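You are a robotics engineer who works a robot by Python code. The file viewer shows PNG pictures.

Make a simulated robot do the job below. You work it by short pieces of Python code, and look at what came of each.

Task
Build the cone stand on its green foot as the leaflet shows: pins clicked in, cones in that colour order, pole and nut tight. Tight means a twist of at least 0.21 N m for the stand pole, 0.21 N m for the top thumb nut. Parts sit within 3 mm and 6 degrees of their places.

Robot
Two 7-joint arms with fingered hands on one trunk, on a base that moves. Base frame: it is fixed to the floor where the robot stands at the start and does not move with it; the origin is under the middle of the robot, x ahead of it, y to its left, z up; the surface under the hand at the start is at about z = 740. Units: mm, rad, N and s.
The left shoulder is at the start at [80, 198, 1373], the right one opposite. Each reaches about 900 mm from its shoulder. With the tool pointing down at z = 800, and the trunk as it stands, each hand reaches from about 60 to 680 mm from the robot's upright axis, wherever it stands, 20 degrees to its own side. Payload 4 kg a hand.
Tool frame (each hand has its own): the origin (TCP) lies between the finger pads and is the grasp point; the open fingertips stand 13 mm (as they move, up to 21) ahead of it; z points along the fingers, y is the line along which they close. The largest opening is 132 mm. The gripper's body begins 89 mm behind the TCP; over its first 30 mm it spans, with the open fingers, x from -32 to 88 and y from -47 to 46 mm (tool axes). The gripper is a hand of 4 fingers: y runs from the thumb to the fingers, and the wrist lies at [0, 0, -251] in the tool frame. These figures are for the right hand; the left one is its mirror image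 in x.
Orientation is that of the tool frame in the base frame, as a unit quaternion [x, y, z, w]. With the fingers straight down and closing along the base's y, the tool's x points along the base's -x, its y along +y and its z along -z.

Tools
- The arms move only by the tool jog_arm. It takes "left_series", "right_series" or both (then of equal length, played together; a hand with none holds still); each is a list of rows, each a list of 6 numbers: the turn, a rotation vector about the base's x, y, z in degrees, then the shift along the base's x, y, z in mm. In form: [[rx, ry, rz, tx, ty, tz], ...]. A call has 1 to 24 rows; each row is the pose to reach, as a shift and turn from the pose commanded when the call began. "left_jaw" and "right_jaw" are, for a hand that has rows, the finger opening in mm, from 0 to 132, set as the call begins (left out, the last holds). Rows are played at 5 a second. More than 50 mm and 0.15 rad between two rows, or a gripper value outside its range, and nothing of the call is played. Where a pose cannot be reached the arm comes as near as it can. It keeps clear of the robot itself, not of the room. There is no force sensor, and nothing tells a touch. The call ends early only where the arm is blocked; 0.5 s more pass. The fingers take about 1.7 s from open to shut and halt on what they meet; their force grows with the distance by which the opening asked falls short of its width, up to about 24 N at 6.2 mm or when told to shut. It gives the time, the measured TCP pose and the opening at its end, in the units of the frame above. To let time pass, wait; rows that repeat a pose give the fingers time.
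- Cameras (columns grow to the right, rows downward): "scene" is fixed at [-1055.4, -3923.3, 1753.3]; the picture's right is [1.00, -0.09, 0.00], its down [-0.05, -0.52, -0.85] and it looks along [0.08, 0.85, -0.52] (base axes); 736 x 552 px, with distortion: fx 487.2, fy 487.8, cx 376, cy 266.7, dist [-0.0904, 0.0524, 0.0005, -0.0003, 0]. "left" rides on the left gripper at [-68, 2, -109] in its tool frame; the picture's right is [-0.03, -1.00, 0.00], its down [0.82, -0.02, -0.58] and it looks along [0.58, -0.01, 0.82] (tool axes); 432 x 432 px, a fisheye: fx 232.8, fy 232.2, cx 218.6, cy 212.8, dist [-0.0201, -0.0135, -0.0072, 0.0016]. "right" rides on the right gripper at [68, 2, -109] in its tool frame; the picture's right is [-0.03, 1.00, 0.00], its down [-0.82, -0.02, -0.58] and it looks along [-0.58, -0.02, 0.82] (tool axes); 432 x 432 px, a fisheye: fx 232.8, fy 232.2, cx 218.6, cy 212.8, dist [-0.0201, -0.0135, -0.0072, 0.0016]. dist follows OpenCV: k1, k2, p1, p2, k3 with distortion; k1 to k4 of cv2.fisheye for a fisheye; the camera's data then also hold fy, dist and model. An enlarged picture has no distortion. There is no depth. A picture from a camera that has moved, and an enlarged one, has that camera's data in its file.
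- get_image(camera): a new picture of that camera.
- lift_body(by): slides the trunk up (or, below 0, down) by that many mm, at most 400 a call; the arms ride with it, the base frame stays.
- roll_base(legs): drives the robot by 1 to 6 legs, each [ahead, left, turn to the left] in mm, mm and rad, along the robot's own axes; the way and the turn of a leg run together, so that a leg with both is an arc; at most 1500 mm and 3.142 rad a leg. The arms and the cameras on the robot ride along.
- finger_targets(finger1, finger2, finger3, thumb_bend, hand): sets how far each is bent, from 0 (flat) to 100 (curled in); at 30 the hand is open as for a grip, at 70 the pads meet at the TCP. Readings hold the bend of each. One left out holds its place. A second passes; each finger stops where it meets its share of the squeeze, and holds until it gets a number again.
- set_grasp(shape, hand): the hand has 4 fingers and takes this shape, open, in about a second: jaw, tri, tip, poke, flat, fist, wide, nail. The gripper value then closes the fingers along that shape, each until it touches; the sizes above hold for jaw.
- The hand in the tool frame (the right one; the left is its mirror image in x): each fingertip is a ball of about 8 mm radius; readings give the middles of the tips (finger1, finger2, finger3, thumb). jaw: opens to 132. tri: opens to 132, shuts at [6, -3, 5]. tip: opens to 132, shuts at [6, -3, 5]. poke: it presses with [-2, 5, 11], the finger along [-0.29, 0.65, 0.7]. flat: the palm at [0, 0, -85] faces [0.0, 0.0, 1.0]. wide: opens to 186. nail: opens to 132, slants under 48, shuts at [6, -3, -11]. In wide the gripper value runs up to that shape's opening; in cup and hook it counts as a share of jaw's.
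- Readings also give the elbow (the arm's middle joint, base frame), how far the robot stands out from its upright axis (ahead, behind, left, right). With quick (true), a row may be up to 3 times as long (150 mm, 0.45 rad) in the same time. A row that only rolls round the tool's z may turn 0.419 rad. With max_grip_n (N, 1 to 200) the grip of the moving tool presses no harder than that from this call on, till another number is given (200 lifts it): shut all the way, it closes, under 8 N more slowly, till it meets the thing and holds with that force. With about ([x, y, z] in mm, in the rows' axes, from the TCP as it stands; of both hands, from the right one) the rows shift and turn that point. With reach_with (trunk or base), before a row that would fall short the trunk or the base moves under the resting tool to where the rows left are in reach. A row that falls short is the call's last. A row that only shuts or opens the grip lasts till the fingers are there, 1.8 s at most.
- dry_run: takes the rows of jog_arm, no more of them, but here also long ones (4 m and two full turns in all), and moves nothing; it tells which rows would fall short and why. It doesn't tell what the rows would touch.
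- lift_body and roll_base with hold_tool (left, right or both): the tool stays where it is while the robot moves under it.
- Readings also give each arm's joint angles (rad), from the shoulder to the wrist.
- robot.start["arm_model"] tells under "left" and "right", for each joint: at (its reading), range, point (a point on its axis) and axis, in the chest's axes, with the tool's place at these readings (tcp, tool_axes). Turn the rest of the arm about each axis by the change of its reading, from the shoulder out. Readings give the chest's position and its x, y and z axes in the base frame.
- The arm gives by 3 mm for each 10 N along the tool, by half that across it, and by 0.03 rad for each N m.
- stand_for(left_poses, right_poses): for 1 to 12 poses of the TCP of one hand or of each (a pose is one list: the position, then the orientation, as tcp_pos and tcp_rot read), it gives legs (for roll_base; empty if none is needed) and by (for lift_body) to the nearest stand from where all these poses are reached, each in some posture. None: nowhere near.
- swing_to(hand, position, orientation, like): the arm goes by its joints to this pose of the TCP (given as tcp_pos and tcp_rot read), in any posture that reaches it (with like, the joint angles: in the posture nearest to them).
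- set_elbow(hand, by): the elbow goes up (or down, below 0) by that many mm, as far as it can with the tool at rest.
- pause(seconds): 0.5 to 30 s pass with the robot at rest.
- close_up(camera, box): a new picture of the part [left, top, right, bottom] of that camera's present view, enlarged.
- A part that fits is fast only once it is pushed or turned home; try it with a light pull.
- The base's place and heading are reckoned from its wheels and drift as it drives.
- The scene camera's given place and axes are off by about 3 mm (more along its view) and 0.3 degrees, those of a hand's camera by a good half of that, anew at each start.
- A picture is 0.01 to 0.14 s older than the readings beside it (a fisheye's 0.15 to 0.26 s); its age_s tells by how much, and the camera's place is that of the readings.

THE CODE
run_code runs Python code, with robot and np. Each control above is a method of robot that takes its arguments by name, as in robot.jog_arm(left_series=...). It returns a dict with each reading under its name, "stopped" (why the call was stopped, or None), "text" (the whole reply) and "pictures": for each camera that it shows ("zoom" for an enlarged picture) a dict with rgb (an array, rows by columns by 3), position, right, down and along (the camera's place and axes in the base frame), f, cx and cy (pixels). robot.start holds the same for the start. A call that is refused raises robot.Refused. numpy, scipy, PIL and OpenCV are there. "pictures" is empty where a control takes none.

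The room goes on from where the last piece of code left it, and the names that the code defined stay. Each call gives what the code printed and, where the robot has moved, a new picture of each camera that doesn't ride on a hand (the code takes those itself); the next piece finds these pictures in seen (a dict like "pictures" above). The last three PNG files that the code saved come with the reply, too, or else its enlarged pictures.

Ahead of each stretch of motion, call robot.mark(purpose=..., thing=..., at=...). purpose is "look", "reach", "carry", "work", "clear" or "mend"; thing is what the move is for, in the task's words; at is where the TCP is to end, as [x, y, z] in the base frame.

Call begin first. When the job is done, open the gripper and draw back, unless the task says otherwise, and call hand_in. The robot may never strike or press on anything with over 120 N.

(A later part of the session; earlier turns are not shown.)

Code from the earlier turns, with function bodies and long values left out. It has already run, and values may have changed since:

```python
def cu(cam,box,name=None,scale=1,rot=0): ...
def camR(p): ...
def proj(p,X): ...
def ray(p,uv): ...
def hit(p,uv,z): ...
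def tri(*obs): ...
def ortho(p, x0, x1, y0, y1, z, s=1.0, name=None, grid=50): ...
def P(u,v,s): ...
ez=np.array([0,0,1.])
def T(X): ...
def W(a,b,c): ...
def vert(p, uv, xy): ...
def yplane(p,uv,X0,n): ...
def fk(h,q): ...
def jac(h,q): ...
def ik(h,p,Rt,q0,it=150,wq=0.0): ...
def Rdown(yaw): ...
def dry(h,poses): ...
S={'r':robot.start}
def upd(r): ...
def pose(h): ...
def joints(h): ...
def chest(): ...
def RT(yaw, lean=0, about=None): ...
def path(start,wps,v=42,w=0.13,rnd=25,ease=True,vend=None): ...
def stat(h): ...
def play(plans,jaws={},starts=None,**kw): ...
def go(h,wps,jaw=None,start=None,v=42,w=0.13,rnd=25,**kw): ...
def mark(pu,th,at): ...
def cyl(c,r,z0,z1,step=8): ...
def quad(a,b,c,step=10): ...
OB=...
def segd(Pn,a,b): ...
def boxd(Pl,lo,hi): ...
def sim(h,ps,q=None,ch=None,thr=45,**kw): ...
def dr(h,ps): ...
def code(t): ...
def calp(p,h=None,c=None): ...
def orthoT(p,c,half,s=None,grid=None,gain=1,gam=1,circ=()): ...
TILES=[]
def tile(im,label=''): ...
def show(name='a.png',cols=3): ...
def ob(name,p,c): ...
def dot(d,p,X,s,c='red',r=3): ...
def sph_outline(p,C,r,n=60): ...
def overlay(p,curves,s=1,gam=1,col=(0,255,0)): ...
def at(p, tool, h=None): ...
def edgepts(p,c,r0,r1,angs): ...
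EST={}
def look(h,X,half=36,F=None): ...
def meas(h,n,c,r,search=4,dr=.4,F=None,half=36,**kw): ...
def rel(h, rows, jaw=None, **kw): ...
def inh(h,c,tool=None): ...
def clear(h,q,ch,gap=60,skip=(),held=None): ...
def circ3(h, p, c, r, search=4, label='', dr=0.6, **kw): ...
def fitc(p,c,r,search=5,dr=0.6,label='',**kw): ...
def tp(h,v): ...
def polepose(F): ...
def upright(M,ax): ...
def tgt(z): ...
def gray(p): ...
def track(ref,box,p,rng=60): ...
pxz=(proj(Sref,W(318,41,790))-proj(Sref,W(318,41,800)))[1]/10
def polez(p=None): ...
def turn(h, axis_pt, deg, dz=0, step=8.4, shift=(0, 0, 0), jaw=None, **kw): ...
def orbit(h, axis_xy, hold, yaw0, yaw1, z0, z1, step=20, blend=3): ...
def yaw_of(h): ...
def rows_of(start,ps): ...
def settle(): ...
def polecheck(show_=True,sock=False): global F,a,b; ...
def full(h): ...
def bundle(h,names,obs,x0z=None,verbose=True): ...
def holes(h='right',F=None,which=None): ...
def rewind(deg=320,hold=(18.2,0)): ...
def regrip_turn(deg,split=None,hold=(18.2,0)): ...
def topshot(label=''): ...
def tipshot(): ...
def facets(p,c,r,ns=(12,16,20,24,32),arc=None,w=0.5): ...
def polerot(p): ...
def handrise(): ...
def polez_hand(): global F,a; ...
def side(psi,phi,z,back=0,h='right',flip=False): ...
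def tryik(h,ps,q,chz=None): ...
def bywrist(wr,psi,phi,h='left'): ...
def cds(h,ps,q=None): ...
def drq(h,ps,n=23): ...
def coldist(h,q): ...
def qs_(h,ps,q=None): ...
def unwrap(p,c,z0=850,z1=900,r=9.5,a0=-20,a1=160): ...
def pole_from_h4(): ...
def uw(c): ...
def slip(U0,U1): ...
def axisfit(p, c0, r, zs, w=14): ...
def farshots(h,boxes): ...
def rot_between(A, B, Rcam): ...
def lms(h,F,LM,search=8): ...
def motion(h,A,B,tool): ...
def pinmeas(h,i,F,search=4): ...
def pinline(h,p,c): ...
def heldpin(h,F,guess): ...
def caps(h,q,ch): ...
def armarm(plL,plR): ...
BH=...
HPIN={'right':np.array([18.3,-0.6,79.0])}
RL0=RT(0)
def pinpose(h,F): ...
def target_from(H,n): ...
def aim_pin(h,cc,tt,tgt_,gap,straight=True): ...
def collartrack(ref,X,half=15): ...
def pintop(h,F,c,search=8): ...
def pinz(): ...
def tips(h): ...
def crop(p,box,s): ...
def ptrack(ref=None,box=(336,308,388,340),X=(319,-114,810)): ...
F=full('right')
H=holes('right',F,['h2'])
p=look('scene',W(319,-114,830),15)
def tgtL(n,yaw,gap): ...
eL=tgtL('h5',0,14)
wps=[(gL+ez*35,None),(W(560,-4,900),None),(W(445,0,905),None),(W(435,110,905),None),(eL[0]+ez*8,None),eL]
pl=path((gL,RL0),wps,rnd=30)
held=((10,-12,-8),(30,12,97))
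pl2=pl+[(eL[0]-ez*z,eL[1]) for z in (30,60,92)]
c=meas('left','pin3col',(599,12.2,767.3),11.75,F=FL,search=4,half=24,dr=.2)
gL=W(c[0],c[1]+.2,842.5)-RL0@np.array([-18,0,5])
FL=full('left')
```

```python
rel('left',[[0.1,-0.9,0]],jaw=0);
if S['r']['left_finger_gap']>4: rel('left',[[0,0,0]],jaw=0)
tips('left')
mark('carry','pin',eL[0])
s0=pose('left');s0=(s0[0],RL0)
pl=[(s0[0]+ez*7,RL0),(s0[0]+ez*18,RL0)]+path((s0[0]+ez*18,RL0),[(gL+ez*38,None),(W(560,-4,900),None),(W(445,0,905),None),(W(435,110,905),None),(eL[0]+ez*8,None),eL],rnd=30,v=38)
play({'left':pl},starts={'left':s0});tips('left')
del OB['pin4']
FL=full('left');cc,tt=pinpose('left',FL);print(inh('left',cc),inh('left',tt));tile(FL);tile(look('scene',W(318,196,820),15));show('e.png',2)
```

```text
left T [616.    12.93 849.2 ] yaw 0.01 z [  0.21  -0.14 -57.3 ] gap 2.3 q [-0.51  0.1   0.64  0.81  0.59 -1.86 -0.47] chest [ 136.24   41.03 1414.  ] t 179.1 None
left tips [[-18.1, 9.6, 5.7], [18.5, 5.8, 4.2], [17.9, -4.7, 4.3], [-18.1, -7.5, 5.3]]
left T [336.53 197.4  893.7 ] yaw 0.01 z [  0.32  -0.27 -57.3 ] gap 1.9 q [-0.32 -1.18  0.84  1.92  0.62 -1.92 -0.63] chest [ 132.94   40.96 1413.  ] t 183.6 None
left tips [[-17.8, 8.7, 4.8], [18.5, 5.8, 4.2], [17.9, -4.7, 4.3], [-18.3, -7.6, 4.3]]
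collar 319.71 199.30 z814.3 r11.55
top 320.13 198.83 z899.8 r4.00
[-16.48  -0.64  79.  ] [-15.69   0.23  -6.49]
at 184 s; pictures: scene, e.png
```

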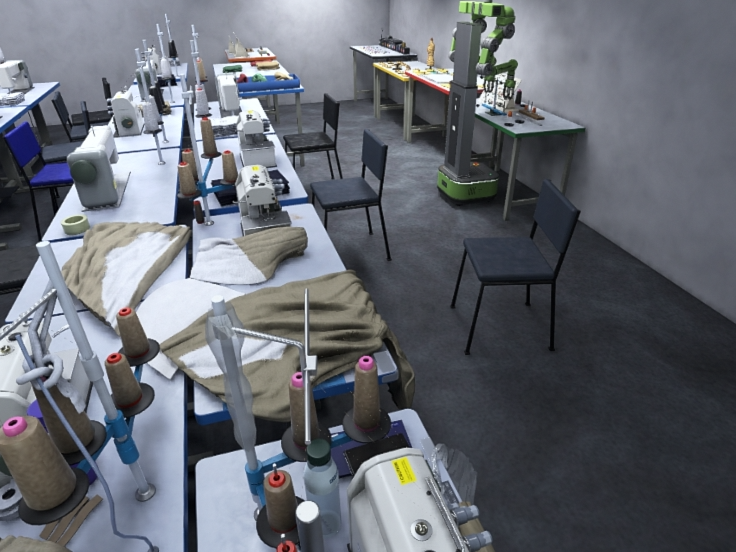

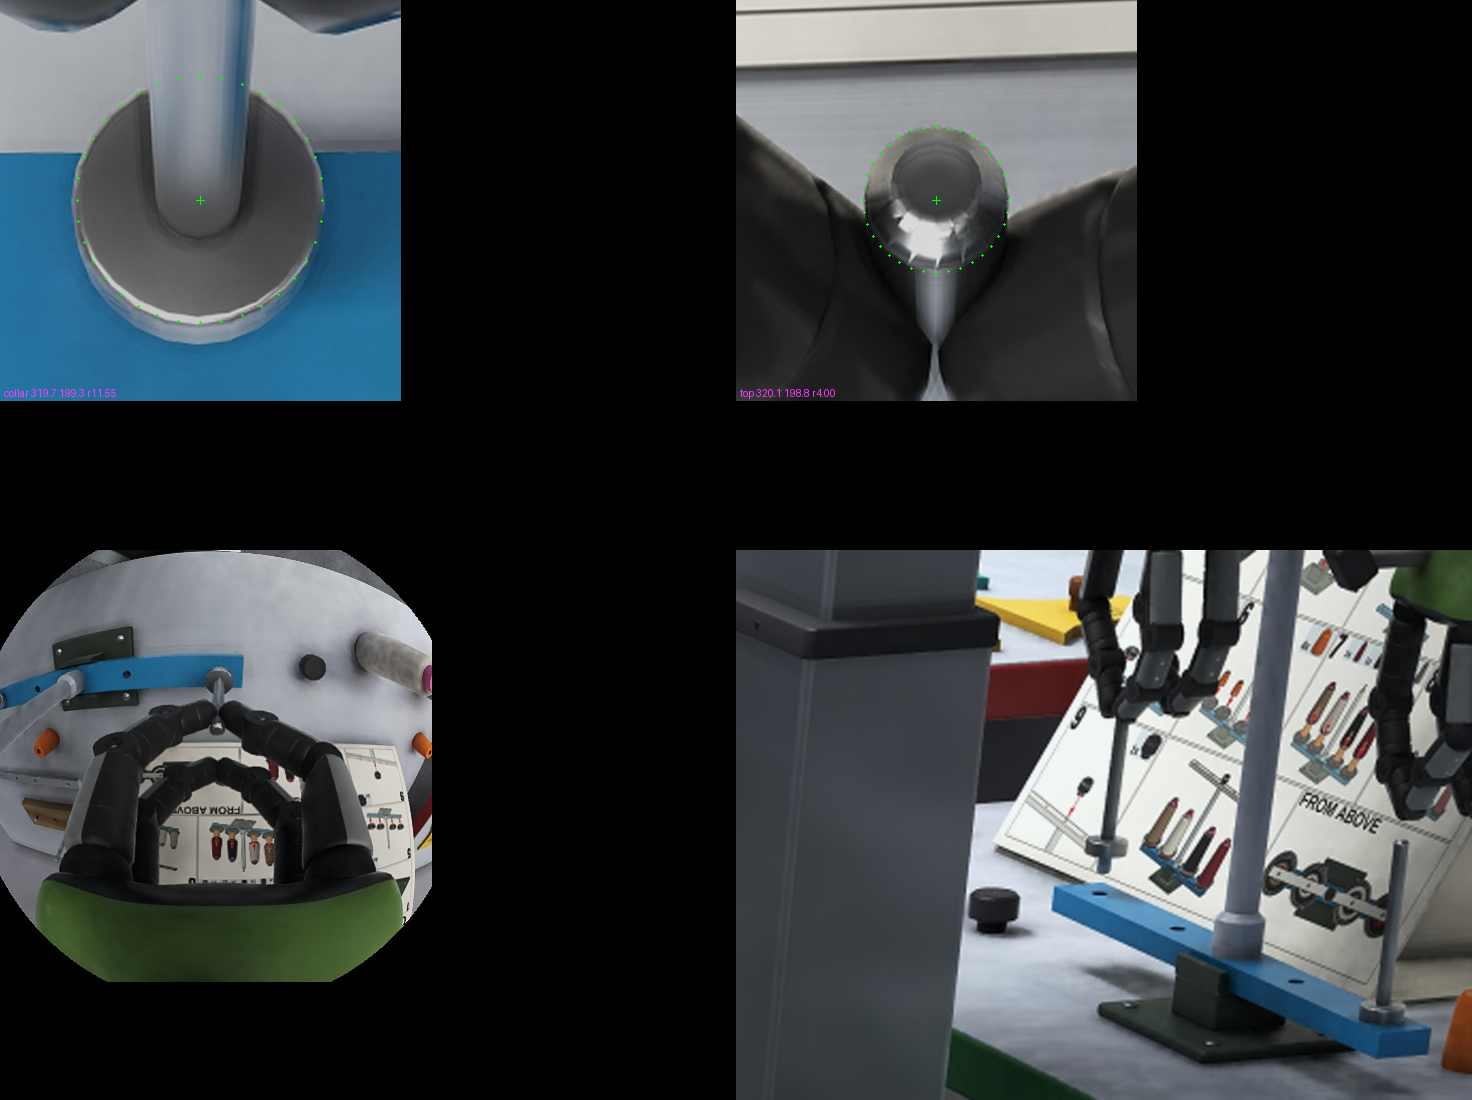

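```python
HPIN['left']=np.array([-16,0,81.5]);cc,tt=pinpose('left',FL);print(inh('left',cc),inh('left',tt));TILES.clear()
H=holes('left',FL,['h4','h2']);tg=target_from(H,'h5');print(tg)
p=look('left',W(318,196,784.3),50,F=FL);tile(orthoT(p,(318.2,196,784.3),30,grid=10,circ=[(tg[0],tg[1],4.5)]))
SP=look('scene',W(318,196,810),15);tile(crop(SP,(310,270,430,390),4));show('e.png',2)
g_,M_=aim_pin('left',cc,tt,tg,4)
```

```text
collar 320.43 199.34 z811.8 r11.68
top 321.53 198.83 z897.3 r4.00
[-15.76  -0.69  81.5 ] [-14.31   0.21  -3.99]
h4 317.59 107.25 z784.3 r4.50
h2 317.80 -22.89 z784.3 r4.46
[317.45 197.35 784.3 ]
tip - hole [ 2.77  2.09 10.  ] lean [-0.73  0.34]
at 184 s; pictures: e.png
```

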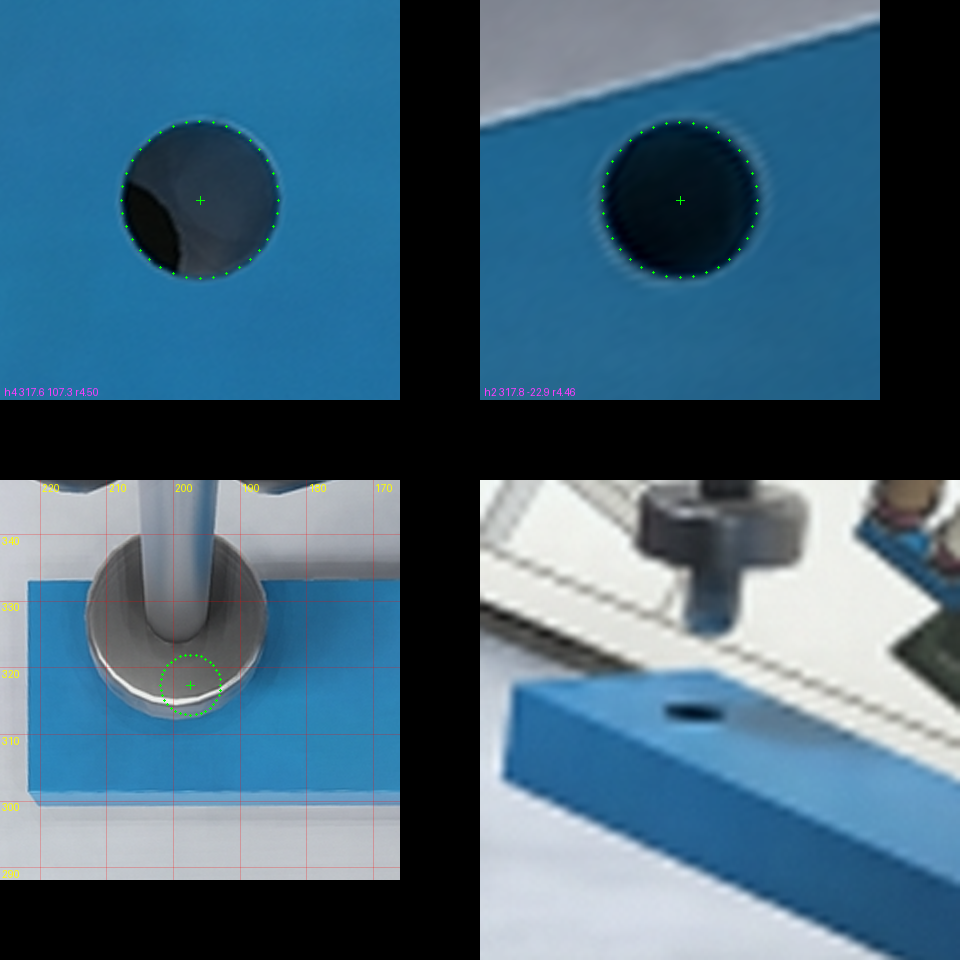

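```python
g_,M_=aim_pin('left',cc,tt,tg,3,straight=False)
mark('carry','pin',g_-ez*10)
d=T(g_-EST['left'][0]);rel('left',[[d[0],d[1],d[2]/2],list(d)])
FL=full('left');cc,tt=pinpose('left',FL);print(inh('left',cc),inh('left',tt))
H=holes('left',FL,['h4','h2']);tg=target_from(H,'h5');TILES.clear();g_,M_=aim_pin('left',cc,tt,tg,0,straight=False)
SP=look('scene',W(318,196,810),15);tile(crop(SP,(310,270,430,390),4));show('e.png',2)
```

```text
tip - hole [ 2.77  2.09 10.  ] lean [-0.73  0.34]
left T [334.81 196.15 886.  ] yaw -0.11 z [  0.43  -0.28 -57.3 ] gap 1.9 q [-0.34 -1.13  0.76  1.96  0.63 -1.93 -0.61] chest [ 133.54   42.26 1410.9 ] t 184.8 None
collar 317.27 197.22 z804.1 r11.69
top 318.71 196.77 z889.6 r4.00
[-15.93  -0.67  81.5 ] [-14.27   0.21  -4.  ]
h4 316.54 107.87 z784.3 r4.48
h2 316.67 -21.77 z784.3 r4.45
tip - hole [ 0.53 -0.31  2.3 ] lean [-0.96  0.3 ]
at 185 s; pictures: scene, e.png
```

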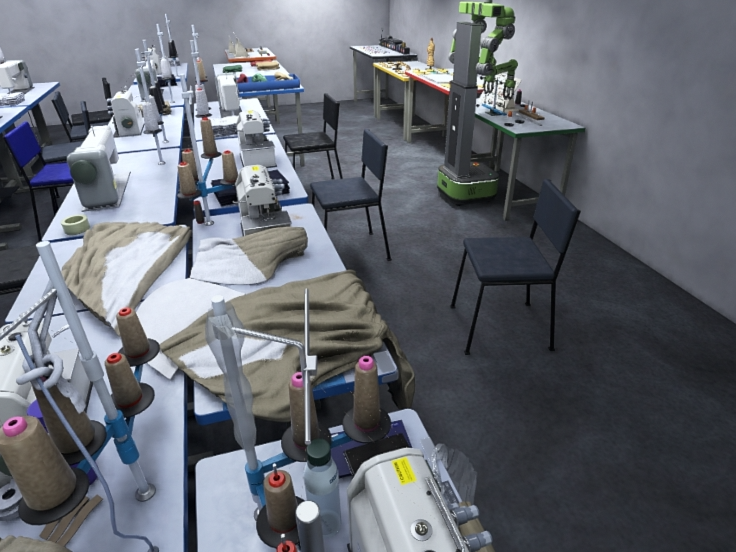

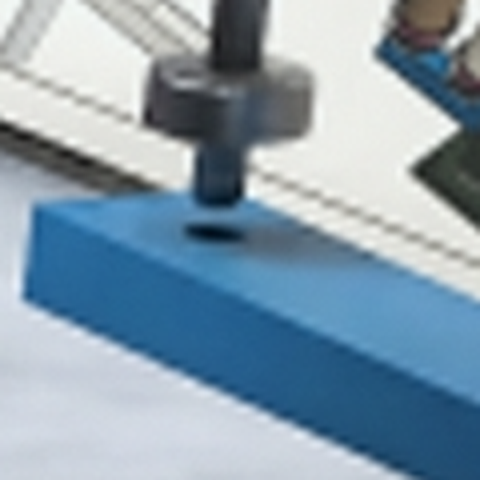

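```python
SP5=SP;B5=(344,281,392,306)
def ptr(ref,box,X,rng=35):
    p=look('scene',W(*X),15);d,m=track(ref,box,p,rng);print('collar moved',d/pxz,'%.2f'%m);return p
rel('left',[[-.5,.3,-1],[-.6,.3,-4],[-.8,.35,-7],[-1.0,.4,-9.7]])
p=ptr(SP5,B5,(318,196,810));tile(crop(p,(310,270,430,390),4))
FL=full('left');cc,tt=pinpose('left',FL);print(inh('left',cc),inh('left',tt));show('e.png',3);tips('left')
```

```text
left T [332.25 194.38 877.9 ] yaw 0.01 z [  0.43  -0.28 -57.3 ] gap 1.3 q [-0.35 -1.05  0.64  2.    0.63 -1.93 -0.59] chest [ 133.62   42.14 1410.9 ] t 186.6 None
collar moved [3.23 4.87] 0.82
collar 320.01 197.03 z795.8 r12.02
top 316.39 201.68 z881.3 r4.00
[-11.56  -1.95  81.5 ] [-14.91  -6.1   -4.03]
left tips [[-18.4, 3.3, 3.4], [18.5, 5.8, 4.2], [17.9, -4.7, 4.3], [-17.4, -3.8, 3.3]]
at 187 s; pictures: scene, e.png
```

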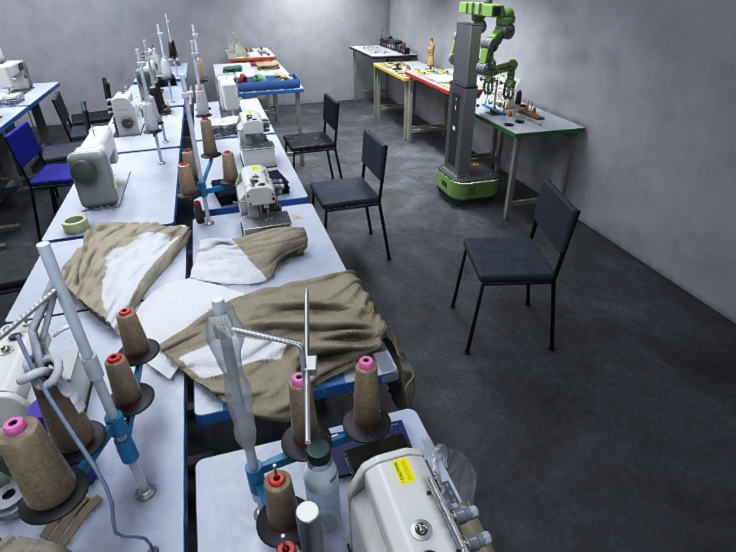

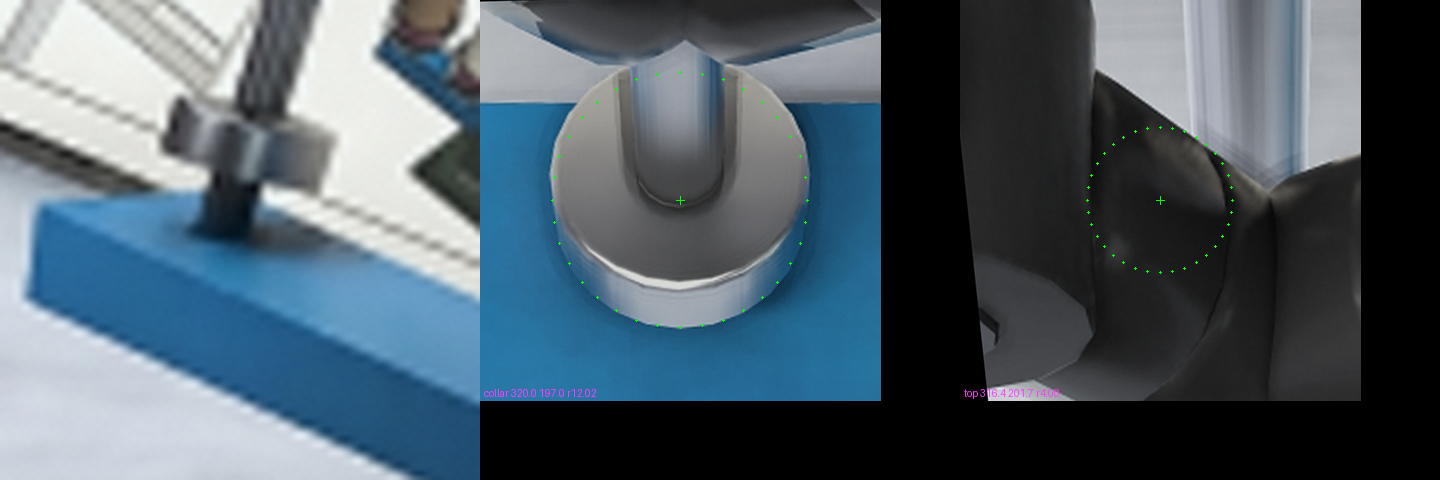

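```python
FL=full('left');print(T(EST['left'][0]))
tile(look('left',W(330,196,860),70,F=FL));tile(look('left',W(340,196,885),30,F=FL));p=look('scene',W(325,196,840),15);tile(crop(p,(280,150,480,400),3));tile(FL);show('e.png',2)
```

```text
[331.32 195.57 877.36]
at 187 s; pictures: e.png
```

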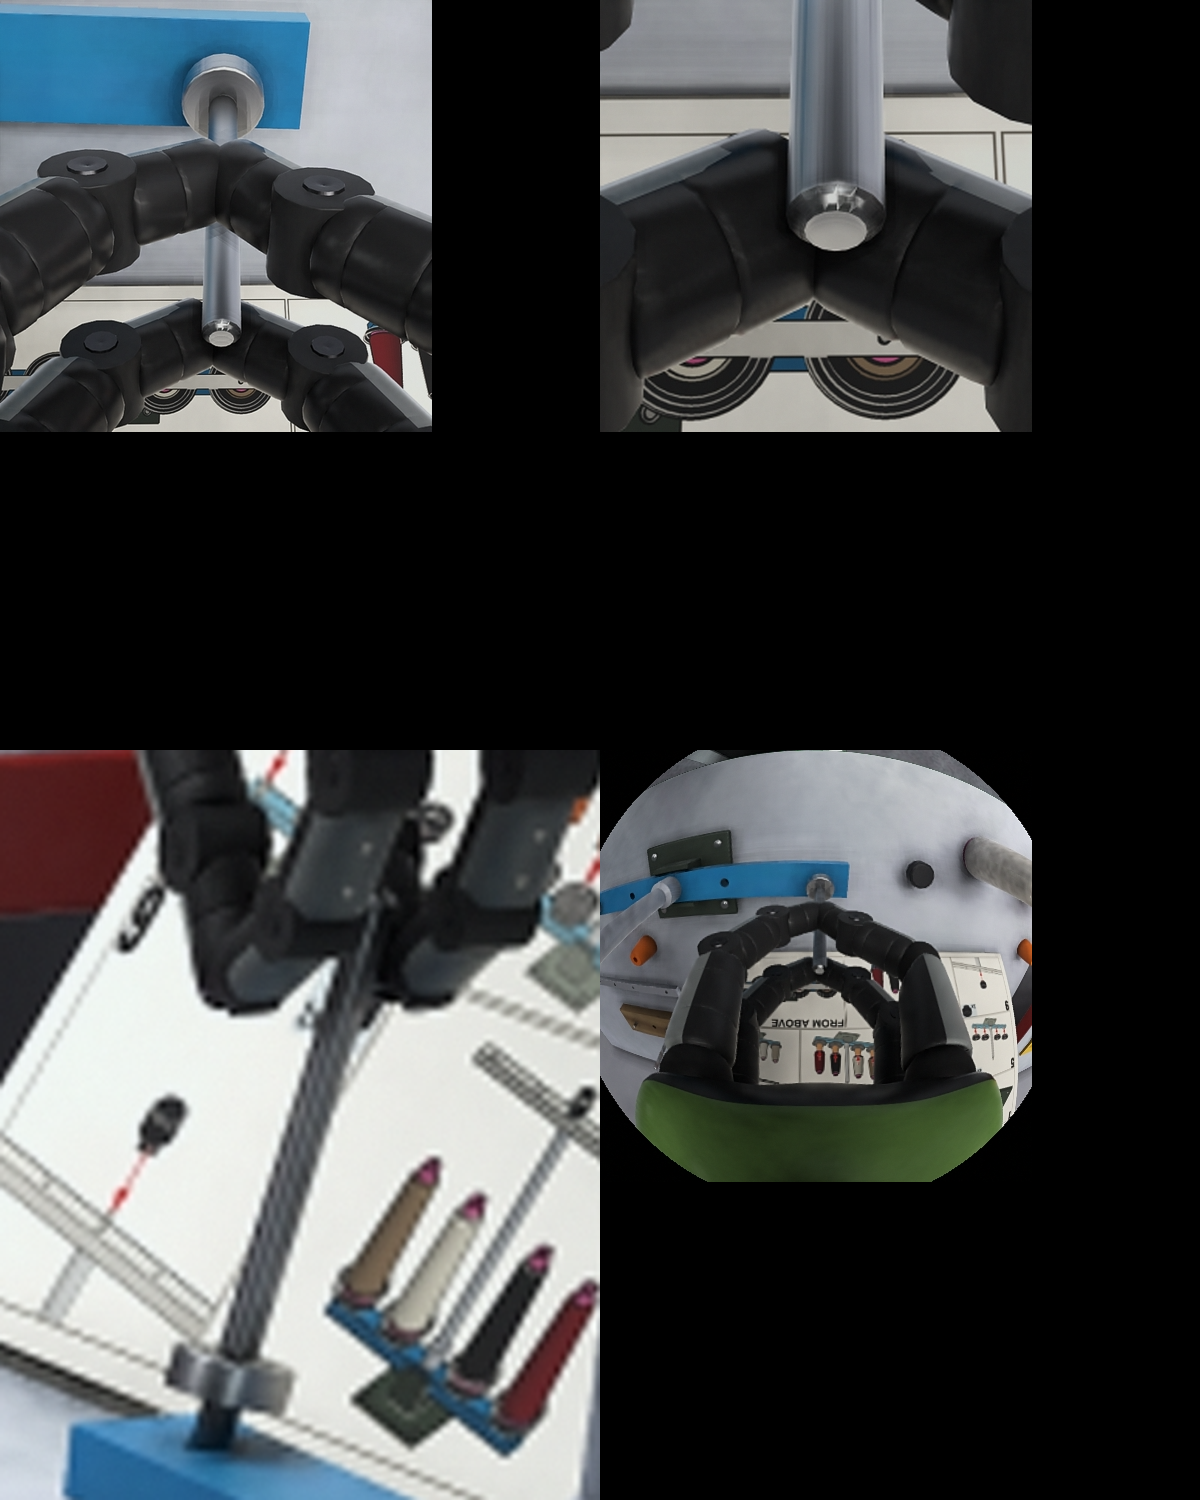

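```python
H=holes('left',FL,['h4','h2']);tg=target_from(H,'h5');TILES.clear();print(tg)
t=pintop('left',FL,(341,196.5,883),6)
print('notch',tp('left',[7.2,0,5]))
p=look('left',W(320,197,797),26,F=FL)
def pin_curves(p,tip,top):
    tip=np.array(tip,float);top=np.array(top,float);a=(top-tip)/np.linalg.norm(top-tip);u=np.cross(a,[0,1,0]);u/=np.linalg.norm(u);v=np.cross(a,u)
    an=np.linspace(0,2*np.pi,40)
    return [proj(p,np.array([W(*(tip+a*s+r*(u*np.cos(k)+v*np.sin(k)))) for k in an])) for s,r in ((17.2,11.8),(10.5,11.8),(17.5,4))]
tile(overlay(p,pin_curves(p,(tg[0],tg[1],782.5),t)));show('e.png')
```

```text
h4 317.13 107.08 z784.3 r4.50
h2 316.98 -23.10 z784.3 r4.49
[317.23 197.21 784.3 ]
top 340.43 197.26 z883.0 r4.00
notch [338.54 195.55 872.38]
at 187 s; pictures: e.png
```

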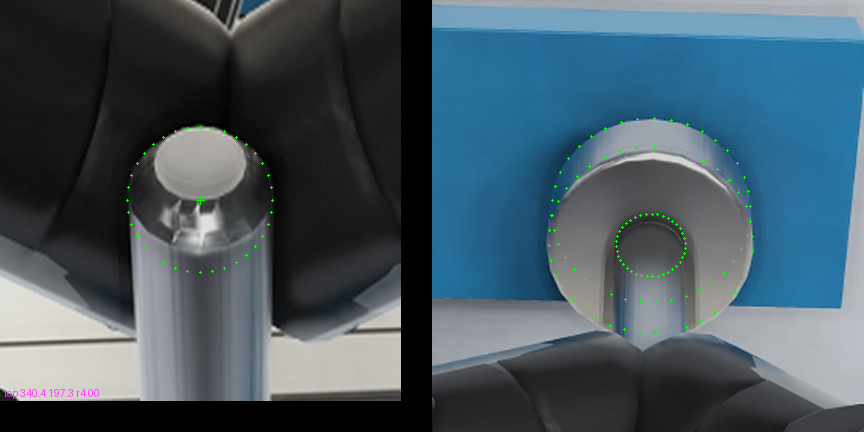

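```python
mark('mend','pin',EST['left'][0]+W(-18,0,0))
rel('left',[[-3,0,0],[-7,0,0],[-11,0,0],[-14.5,0,0],[-17,0,0]])
FL=full('left');print(T(EST['left'][0]))
p=ptr(SP5,B5,(318,196,810));tile(crop(p,(310,170,480,390),2));tile(look('left',W(325,196,850),70,F=FL));show('e.png')
```

```text
left T [316.54 193.86 876.9 ] yaw -0.11 z [  0.3   -0.38 -57.3 ] gap 1.2 q [-0.41 -1.1   0.62  2.03  0.61 -1.89 -0.56] chest [ 133.52   42.16 1410.9 ] t 188.5 None
[315.56 194.84 877.37]
collar moved [0.87 5.5 ] 0.96
at 189 s; pictures: scene, e.png
```

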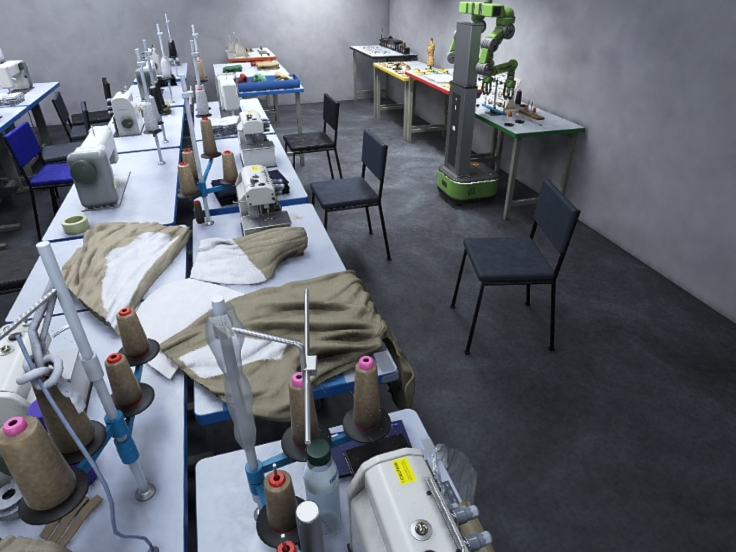

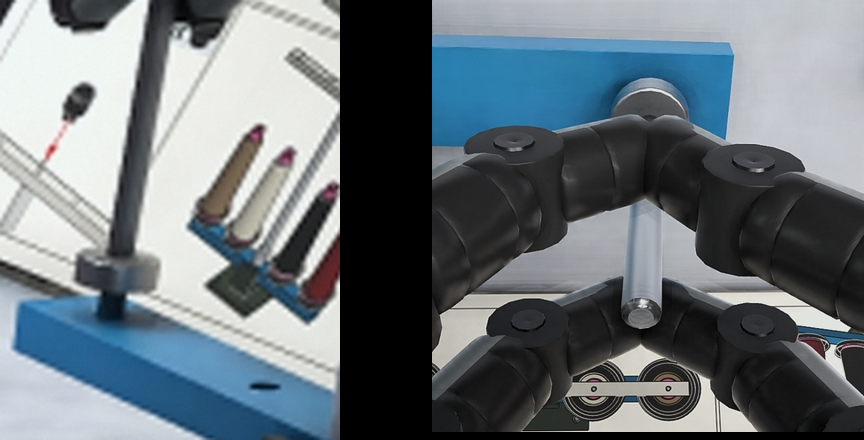

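```python
H=holes('left',FL,['h4','h2']);tg=target_from(H,'h5');TILES.clear();print(tg)
t=pintop('left',FL,(324,196.5,885),6);print('notch',tp('left',[7.2,0,5]))
p=look('left',W(318,197,797),26,F=FL);tile(overlay(p,pin_curves(p,(tg[0],tg[1],782),t)))
d=(tg-t)*0.88;print(d)
rel('left',[[d[0]*.5+.4,d[1]*.5,0],[d[0]+.8,d[1],0]])
FL=full('left');print(T(EST['left'][0]))
H=holes('left',FL,['h4','h2']);tg=target_from(H,'h5');TILES.pop();TILES.pop();print(tg);t=pintop('left',FL,(318,196.5,885),6)
p=ptr(SP5,B5,(318,196,810));tile(crop(p,(310,170,480,390),2));tile(look('left',W(325,196,850),70,F=FL));show('e.png')
```

```text
h4 317.60 106.60 z784.3 r4.50
h2 317.32 -23.72 z784.3 r4.47
[317.8  196.83 784.3 ]
top 324.12 194.80 z885.0 r4.00
notch [322.78 194.81 872.4 ]
[ -5.56   1.79 -88.62]
left T [310.55 195.94 877.4 ] yaw 0.01 z [  0.18  -0.48 -57.3 ] gap 1.2 q [-0.41 -1.1   0.6   2.07  0.61 -1.9  -0.55] chest [ 132.91   41.28 1407.1 ] t 189.7 None
[310.09 197.05 877.54]
h4 317.47 107.16 z784.3 r4.50
h2 317.39 -23.05 z784.3 r4.47
[317.53 197.29 784.3 ]
top 317.96 195.98 z885.0 r4.00
collar moved [0.01 5.74] 0.96
at 190 s; pictures: scene, e.png
```

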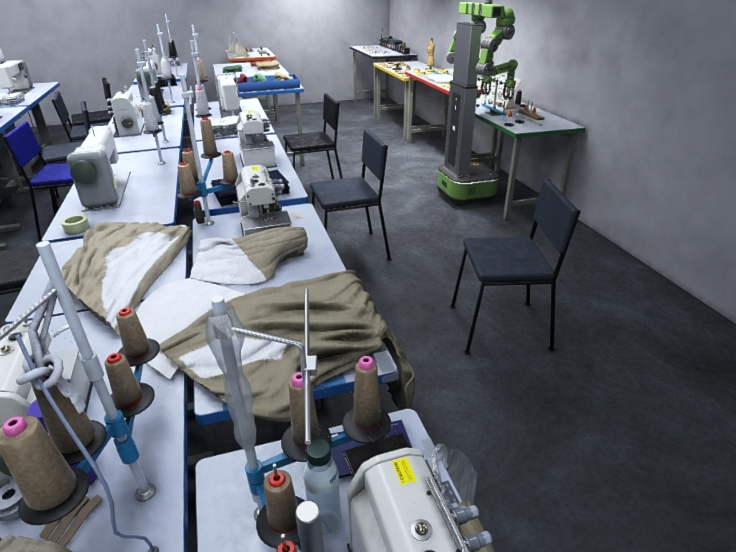

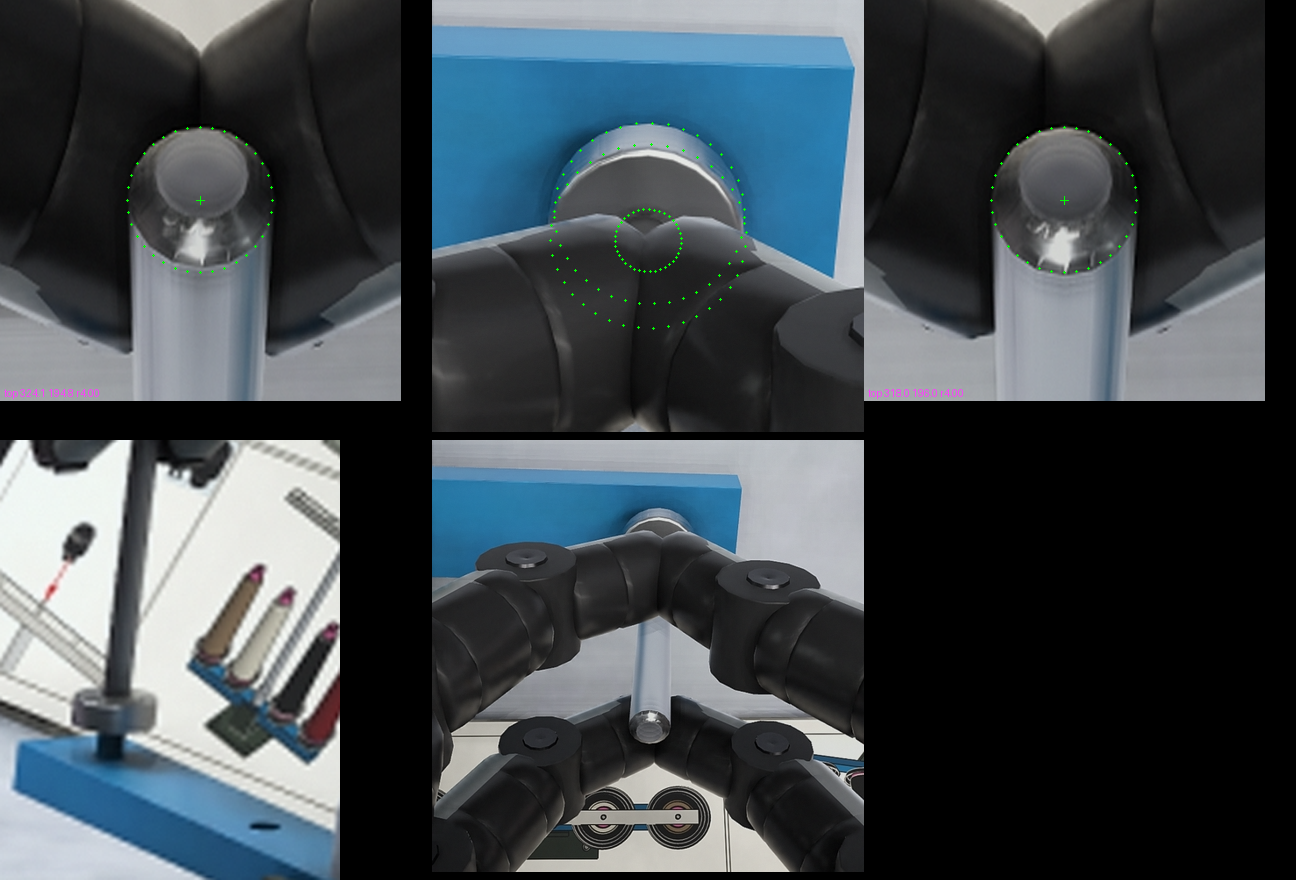

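```python
rel('left',[[4,0,0]])
FL=full('left');print(T(EST['left'][0]))
H=holes('left',FL,['h4','h2']);tg=target_from(H,'h5');TILES.clear();print(tg);t=pintop('left',FL,(318,196.5,885),6);print(inh('left',t))
p=ptr(SP5,B5,(318,196,810));show('e.png')
```

```text
left T [314.06 198.73 877.4 ] yaw 0.01 z [  0.2   -0.25 -57.3 ] gap 1.2 q [-0.39 -1.09  0.6   2.06  0.62 -1.91 -0.57] chest [ 133.16   41.01 1407.2 ] t 190.7 None
[314.21 198.84 877.7 ]
h4 317.77 107.42 z784.3 r4.51
h2 317.55 -23.17 z784.3 r4.49
[317.92 197.83 784.3 ]
top 318.26 196.36 z885.0 r4.00
[ 4.08  2.52 -7.27]
collar moved [0.02 5.74] 0.96
at 191 s; pictures: scene, e.png
```

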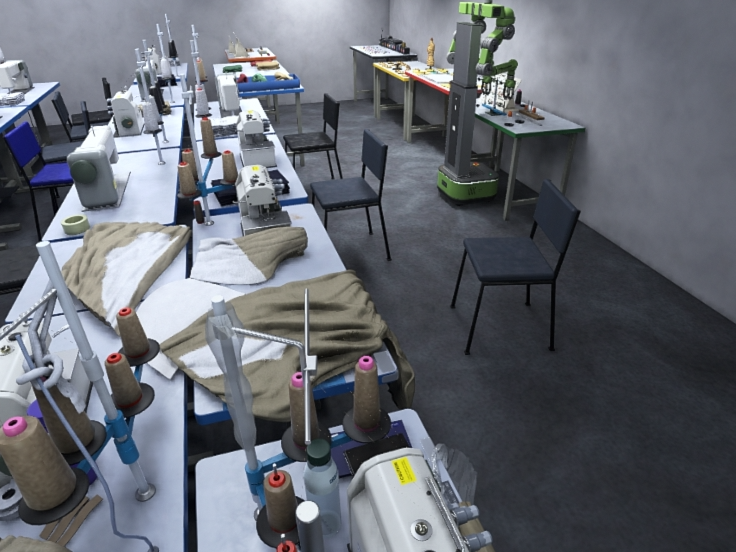

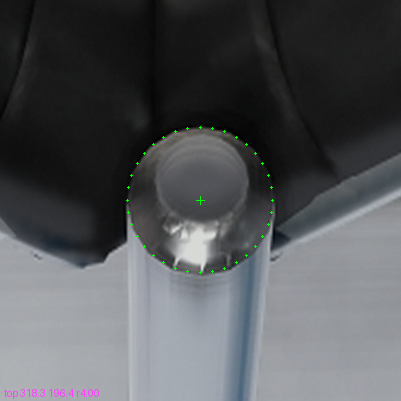

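```python
pinxy=(tg[:2]*0.8+t[:2]*0.2)
gc=W(pinxy[0],pinxy[1],817)-RL0@np.array([-18,0,0])
mark('work','pin',gc-ez*13)
p0=EST['left'][0]
rel('left',[[2,-1,0],[3,-1.5,0]],jaw=24);tips('left')
s0=(p0+W(3,-1.5,0),EST['left'][1])
go('left',[(W(T(gc)[0]-6,T(gc)[1],868),RL0),(gc+ez*25,RL0),(gc,RL0)],start=s0,v=20,rnd=10)
FL=full('left');print(T(EST['left'][0]));tips('left')
c=fitc(look('left',W(pinxy[0],pinxy[1],799),40,F=FL),(pinxy[0],pinxy[1],798.8),11.8,4,.25,'collar');print(inh('left',c))
p=ptr(SP5,B5,(318,196,810));tile(crop(p,(290,230,460,390),3));tile(look('left',W(318,196,810),70,F=FL));show('e.png')
```

```text
left T [318.91 195.68 876.3 ] yaw 0.12 z [  0.2   -0.25 -57.3 ] gap 24.3 q [-0.39 -1.04  0.55  2.09  0.63 -1.94 -0.56] chest [ 133.2    41.21 1407.2 ] t 192.1 None
left tips [[-18.4, 19.1, 4.7], [18.4, 19.0, 5.8], [18.3, -18.5, 5.6], [-18.5, -19.2, 4.5]]
left T [338.29 195.67 817.3 ] yaw 0.01 z [ -0.37  -0.19 -57.3 ] gap 23.4 q [-0.34 -0.9   0.47  1.9   0.56 -1.78 -0.68] chest [ 133.28   41.09 1407.2 ] t 193.6 None
[337.   196.47 817.77]
left tips [[-18.3, 19.0, 5.6], [17.7, 20.4, 5.0], [18.3, -18.5, 5.6], [-18.5, -19.2, 4.5]]
collar 318.83 196.91 z798.8 r11.77
[-18.09  -0.55  19.04]
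collar moved [ -4.34 -18.65] 0.67
at 194 s; pictures: scene, e.png
```

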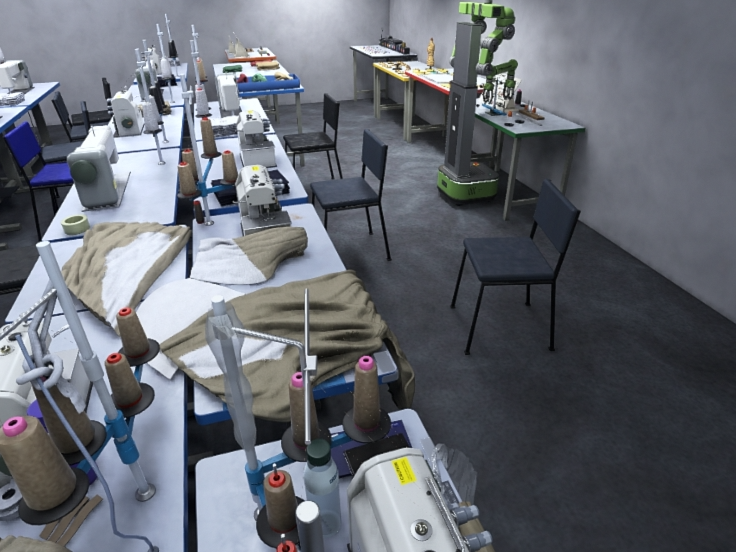

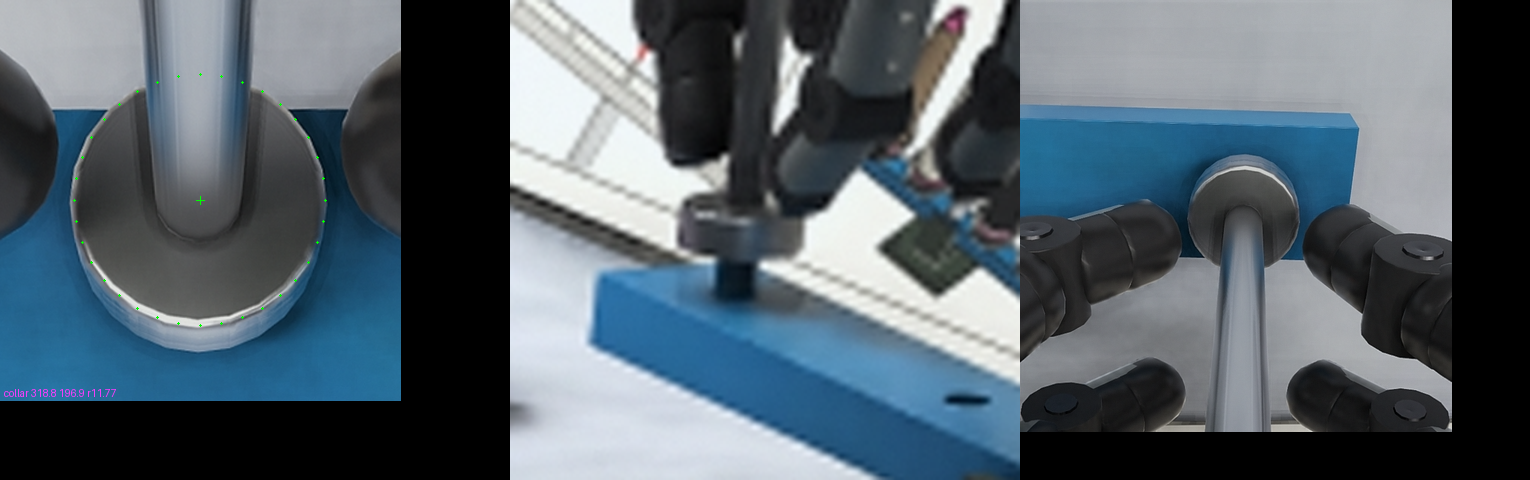

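```python
rel('left',[[0,0,0]],jaw=7);tips('left')
rel('left',[[0,0,-4],[0,0,-7],[0,0,-10],[0,0,-13],[0,0,-16],[0,0,-19]]);tips('left')
FL=full('left');print(T(EST['left'][0]))
p=look('scene',W(318,196,810),15);tile(crop(p,(290,230,460,390),3));tile(look('left',W(318,196,810),70,F=FL));show('e.png')
```

```text
left T [338.09 195.71 817.3 ] yaw 0.01 z [ -0.25  -0.2  -57.3 ] gap 8.0 q [-0.34 -0.9   0.47  1.9   0.56 -1.78 -0.68] chest [ 133.28   41.09 1407.2 ] t 195.4 None
left tips [[-18.0, 10.8, 3.4], [18.1, 7.6, 2.2], [17.9, -7.1, 3.2], [-18.0, -11.1, 3.6]]
left T [338.31 194.43 804.3 ] yaw -0.22 z [ -0.35  -0.07 -57.3 ] gap 9.2 q [-0.33 -0.86  0.45  1.86  0.54 -1.74 -0.71] chest [ 131.24   41.14 1405.9 ] t 197.1 None
left tips [[-17.5, 9.8, 2.8], [18.1, 7.6, 2.2], [18.2, -6.6, 3.0], [-17.8, -11.1, 5.0]]
[337.71 195.89 804.36]
at 198 s; pictures: scene, e.png
```

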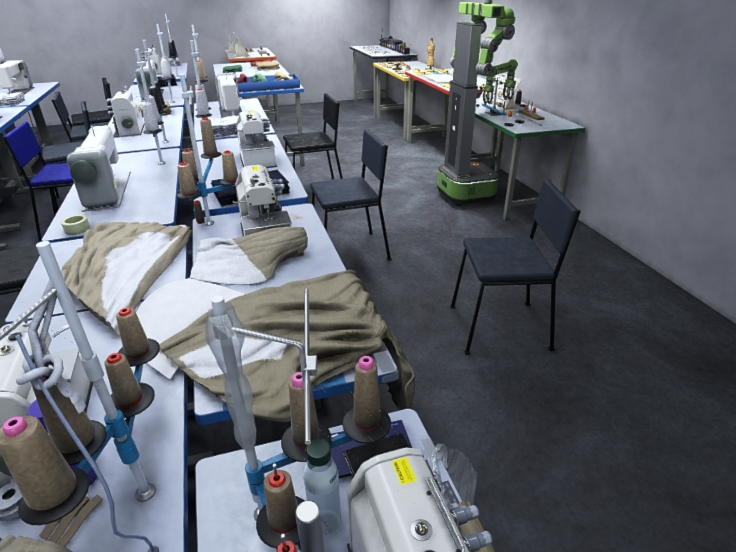

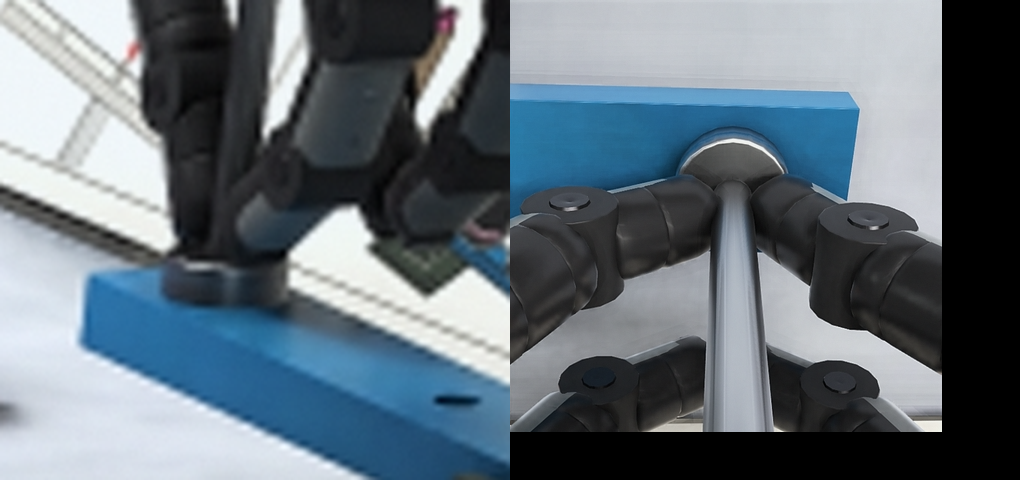

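```python
SP5b=p;B5b=(340,316,390,336)
rel('left',[[0,0,-3],[0,0,-6]]);tips('left')
p=ptr(SP5b,B5b,(318,196,810),10);tile(crop(p,(310,290,410,360),5))
rel('left',[[0,0,6],[0,0,12.5]]);tips('left')
p=ptr(SP5b,B5b,(318,196,810),10);tile(crop(p,(310,290,410,360),5))
FL=full('left');print(T(EST['left'][0]));tile(look('left',W(318,196,810),70,F=FL));tile(FL);show('e.png',2)
```

```text
left T [337.56 194.7  802.7 ] yaw -0.22 z [ -0.56   0.18 -57.3 ] gap 9.6 q [-0.33 -0.86  0.45  1.85  0.54 -1.75 -0.71] chest [ 131.     40.99 1405.9 ] t 198.5 None
left tips [[-17.7, 7.6, 2.7], [17.8, 7.6, 2.2], [18.0, -5.5, 2.2], [-19.5, -11.1, 4.3]]
collar moved [-0.    0.02] 1.00
left T [337.46 195.65 805.  ] yaw -0.22 z [ -0.13  -0.1  -57.3 ] gap 6.8 q [-0.34 -0.88  0.45  1.87  0.53 -1.74 -0.7 ] chest [ 133.61   41.22 1406.6 ] t 199.4 None
left tips [[-17.8, 9.3, 4.1], [18.5, 6.8, 3.1], [18.0, -5.5, 2.2], [-19.4, -11.3, 5.8]]
collar moved [-0.34 -0.07] 0.99
[336.57 196.41 805.42]
at 200 s; pictures: scene, e.png
```

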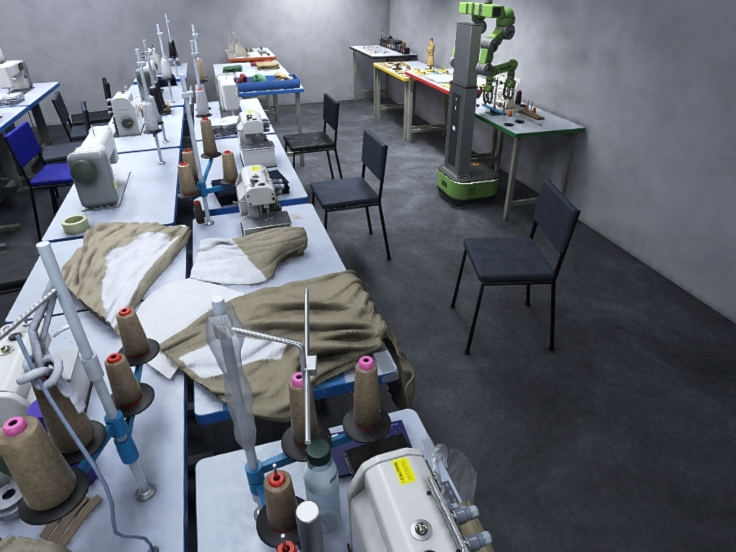

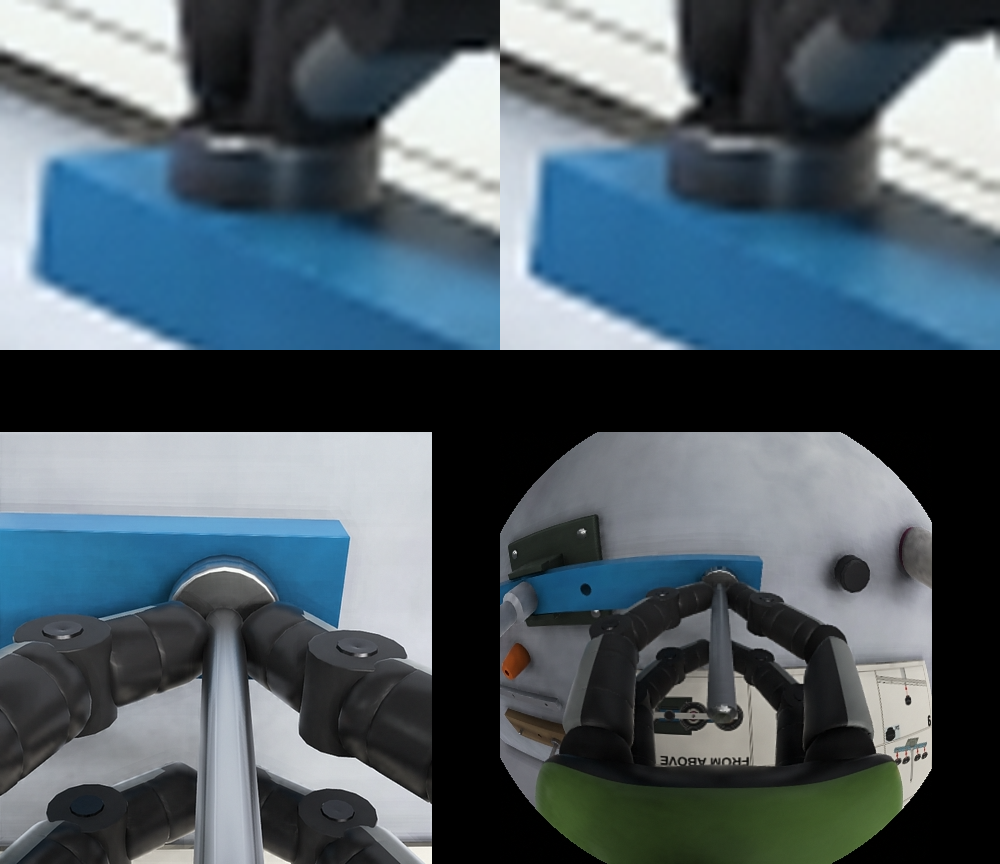

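```python
SP5c=p
rel('left',[[0,0,2],[0,0,4],[0,0,6]]);tips('left')
p=ptr(SP5c,B5b,(318,196,810),10);tile(crop(p,(310,290,410,360),5))
FL=full('left');print(T(EST['left'][0]));tile(look('left',W(318,196,810),70,F=FL))
c=fitc(look('left',W(318,196,791),40,F=FL),(318.5,196.5,790.8),11.8,3,.1,'collar',arc=(130,230))
pz=look('left',W(318,196,877),70,F=FL);o=T(pz['position']);ang=np.degrees(np.arctan2(196-o[1],318-o[0]))
print(axisfit(look('left',W(318,196,815),60,F=FL),c[:2],4,np.arange(805,820,2.),8),axisfit(pz,c[:2],4,np.arange(858,874,2.),14));tile(pz)
show('e.png',2)
```

```text
left T [336.69 195.41 807.9 ] yaw -0.22 z [ -0.14  -0.21 -57.3 ] gap 7.6 q [-0.34 -0.89  0.46  1.88  0.54 -1.75 -0.7 ] chest [ 133.95   40.01 1405.2 ] t 200.8 None
left tips [[-18.3, 10.1, 5.6], [17.6, 9.7, 3.9], [17.7, -9.2, 4.5], [-18.0, -10.7, 4.6]]
collar moved [0.27 0.01] 0.91
[335.82 195.98 807.95]
collar 318.99 196.67 z790.8 r11.70
(array([326.66, 196.55]), np.float64(0.36601234187435683)) (array([318.86, 197.1 ]), np.float64(0.027180120165888333))
at 201 s; pictures: scene, e.png
```

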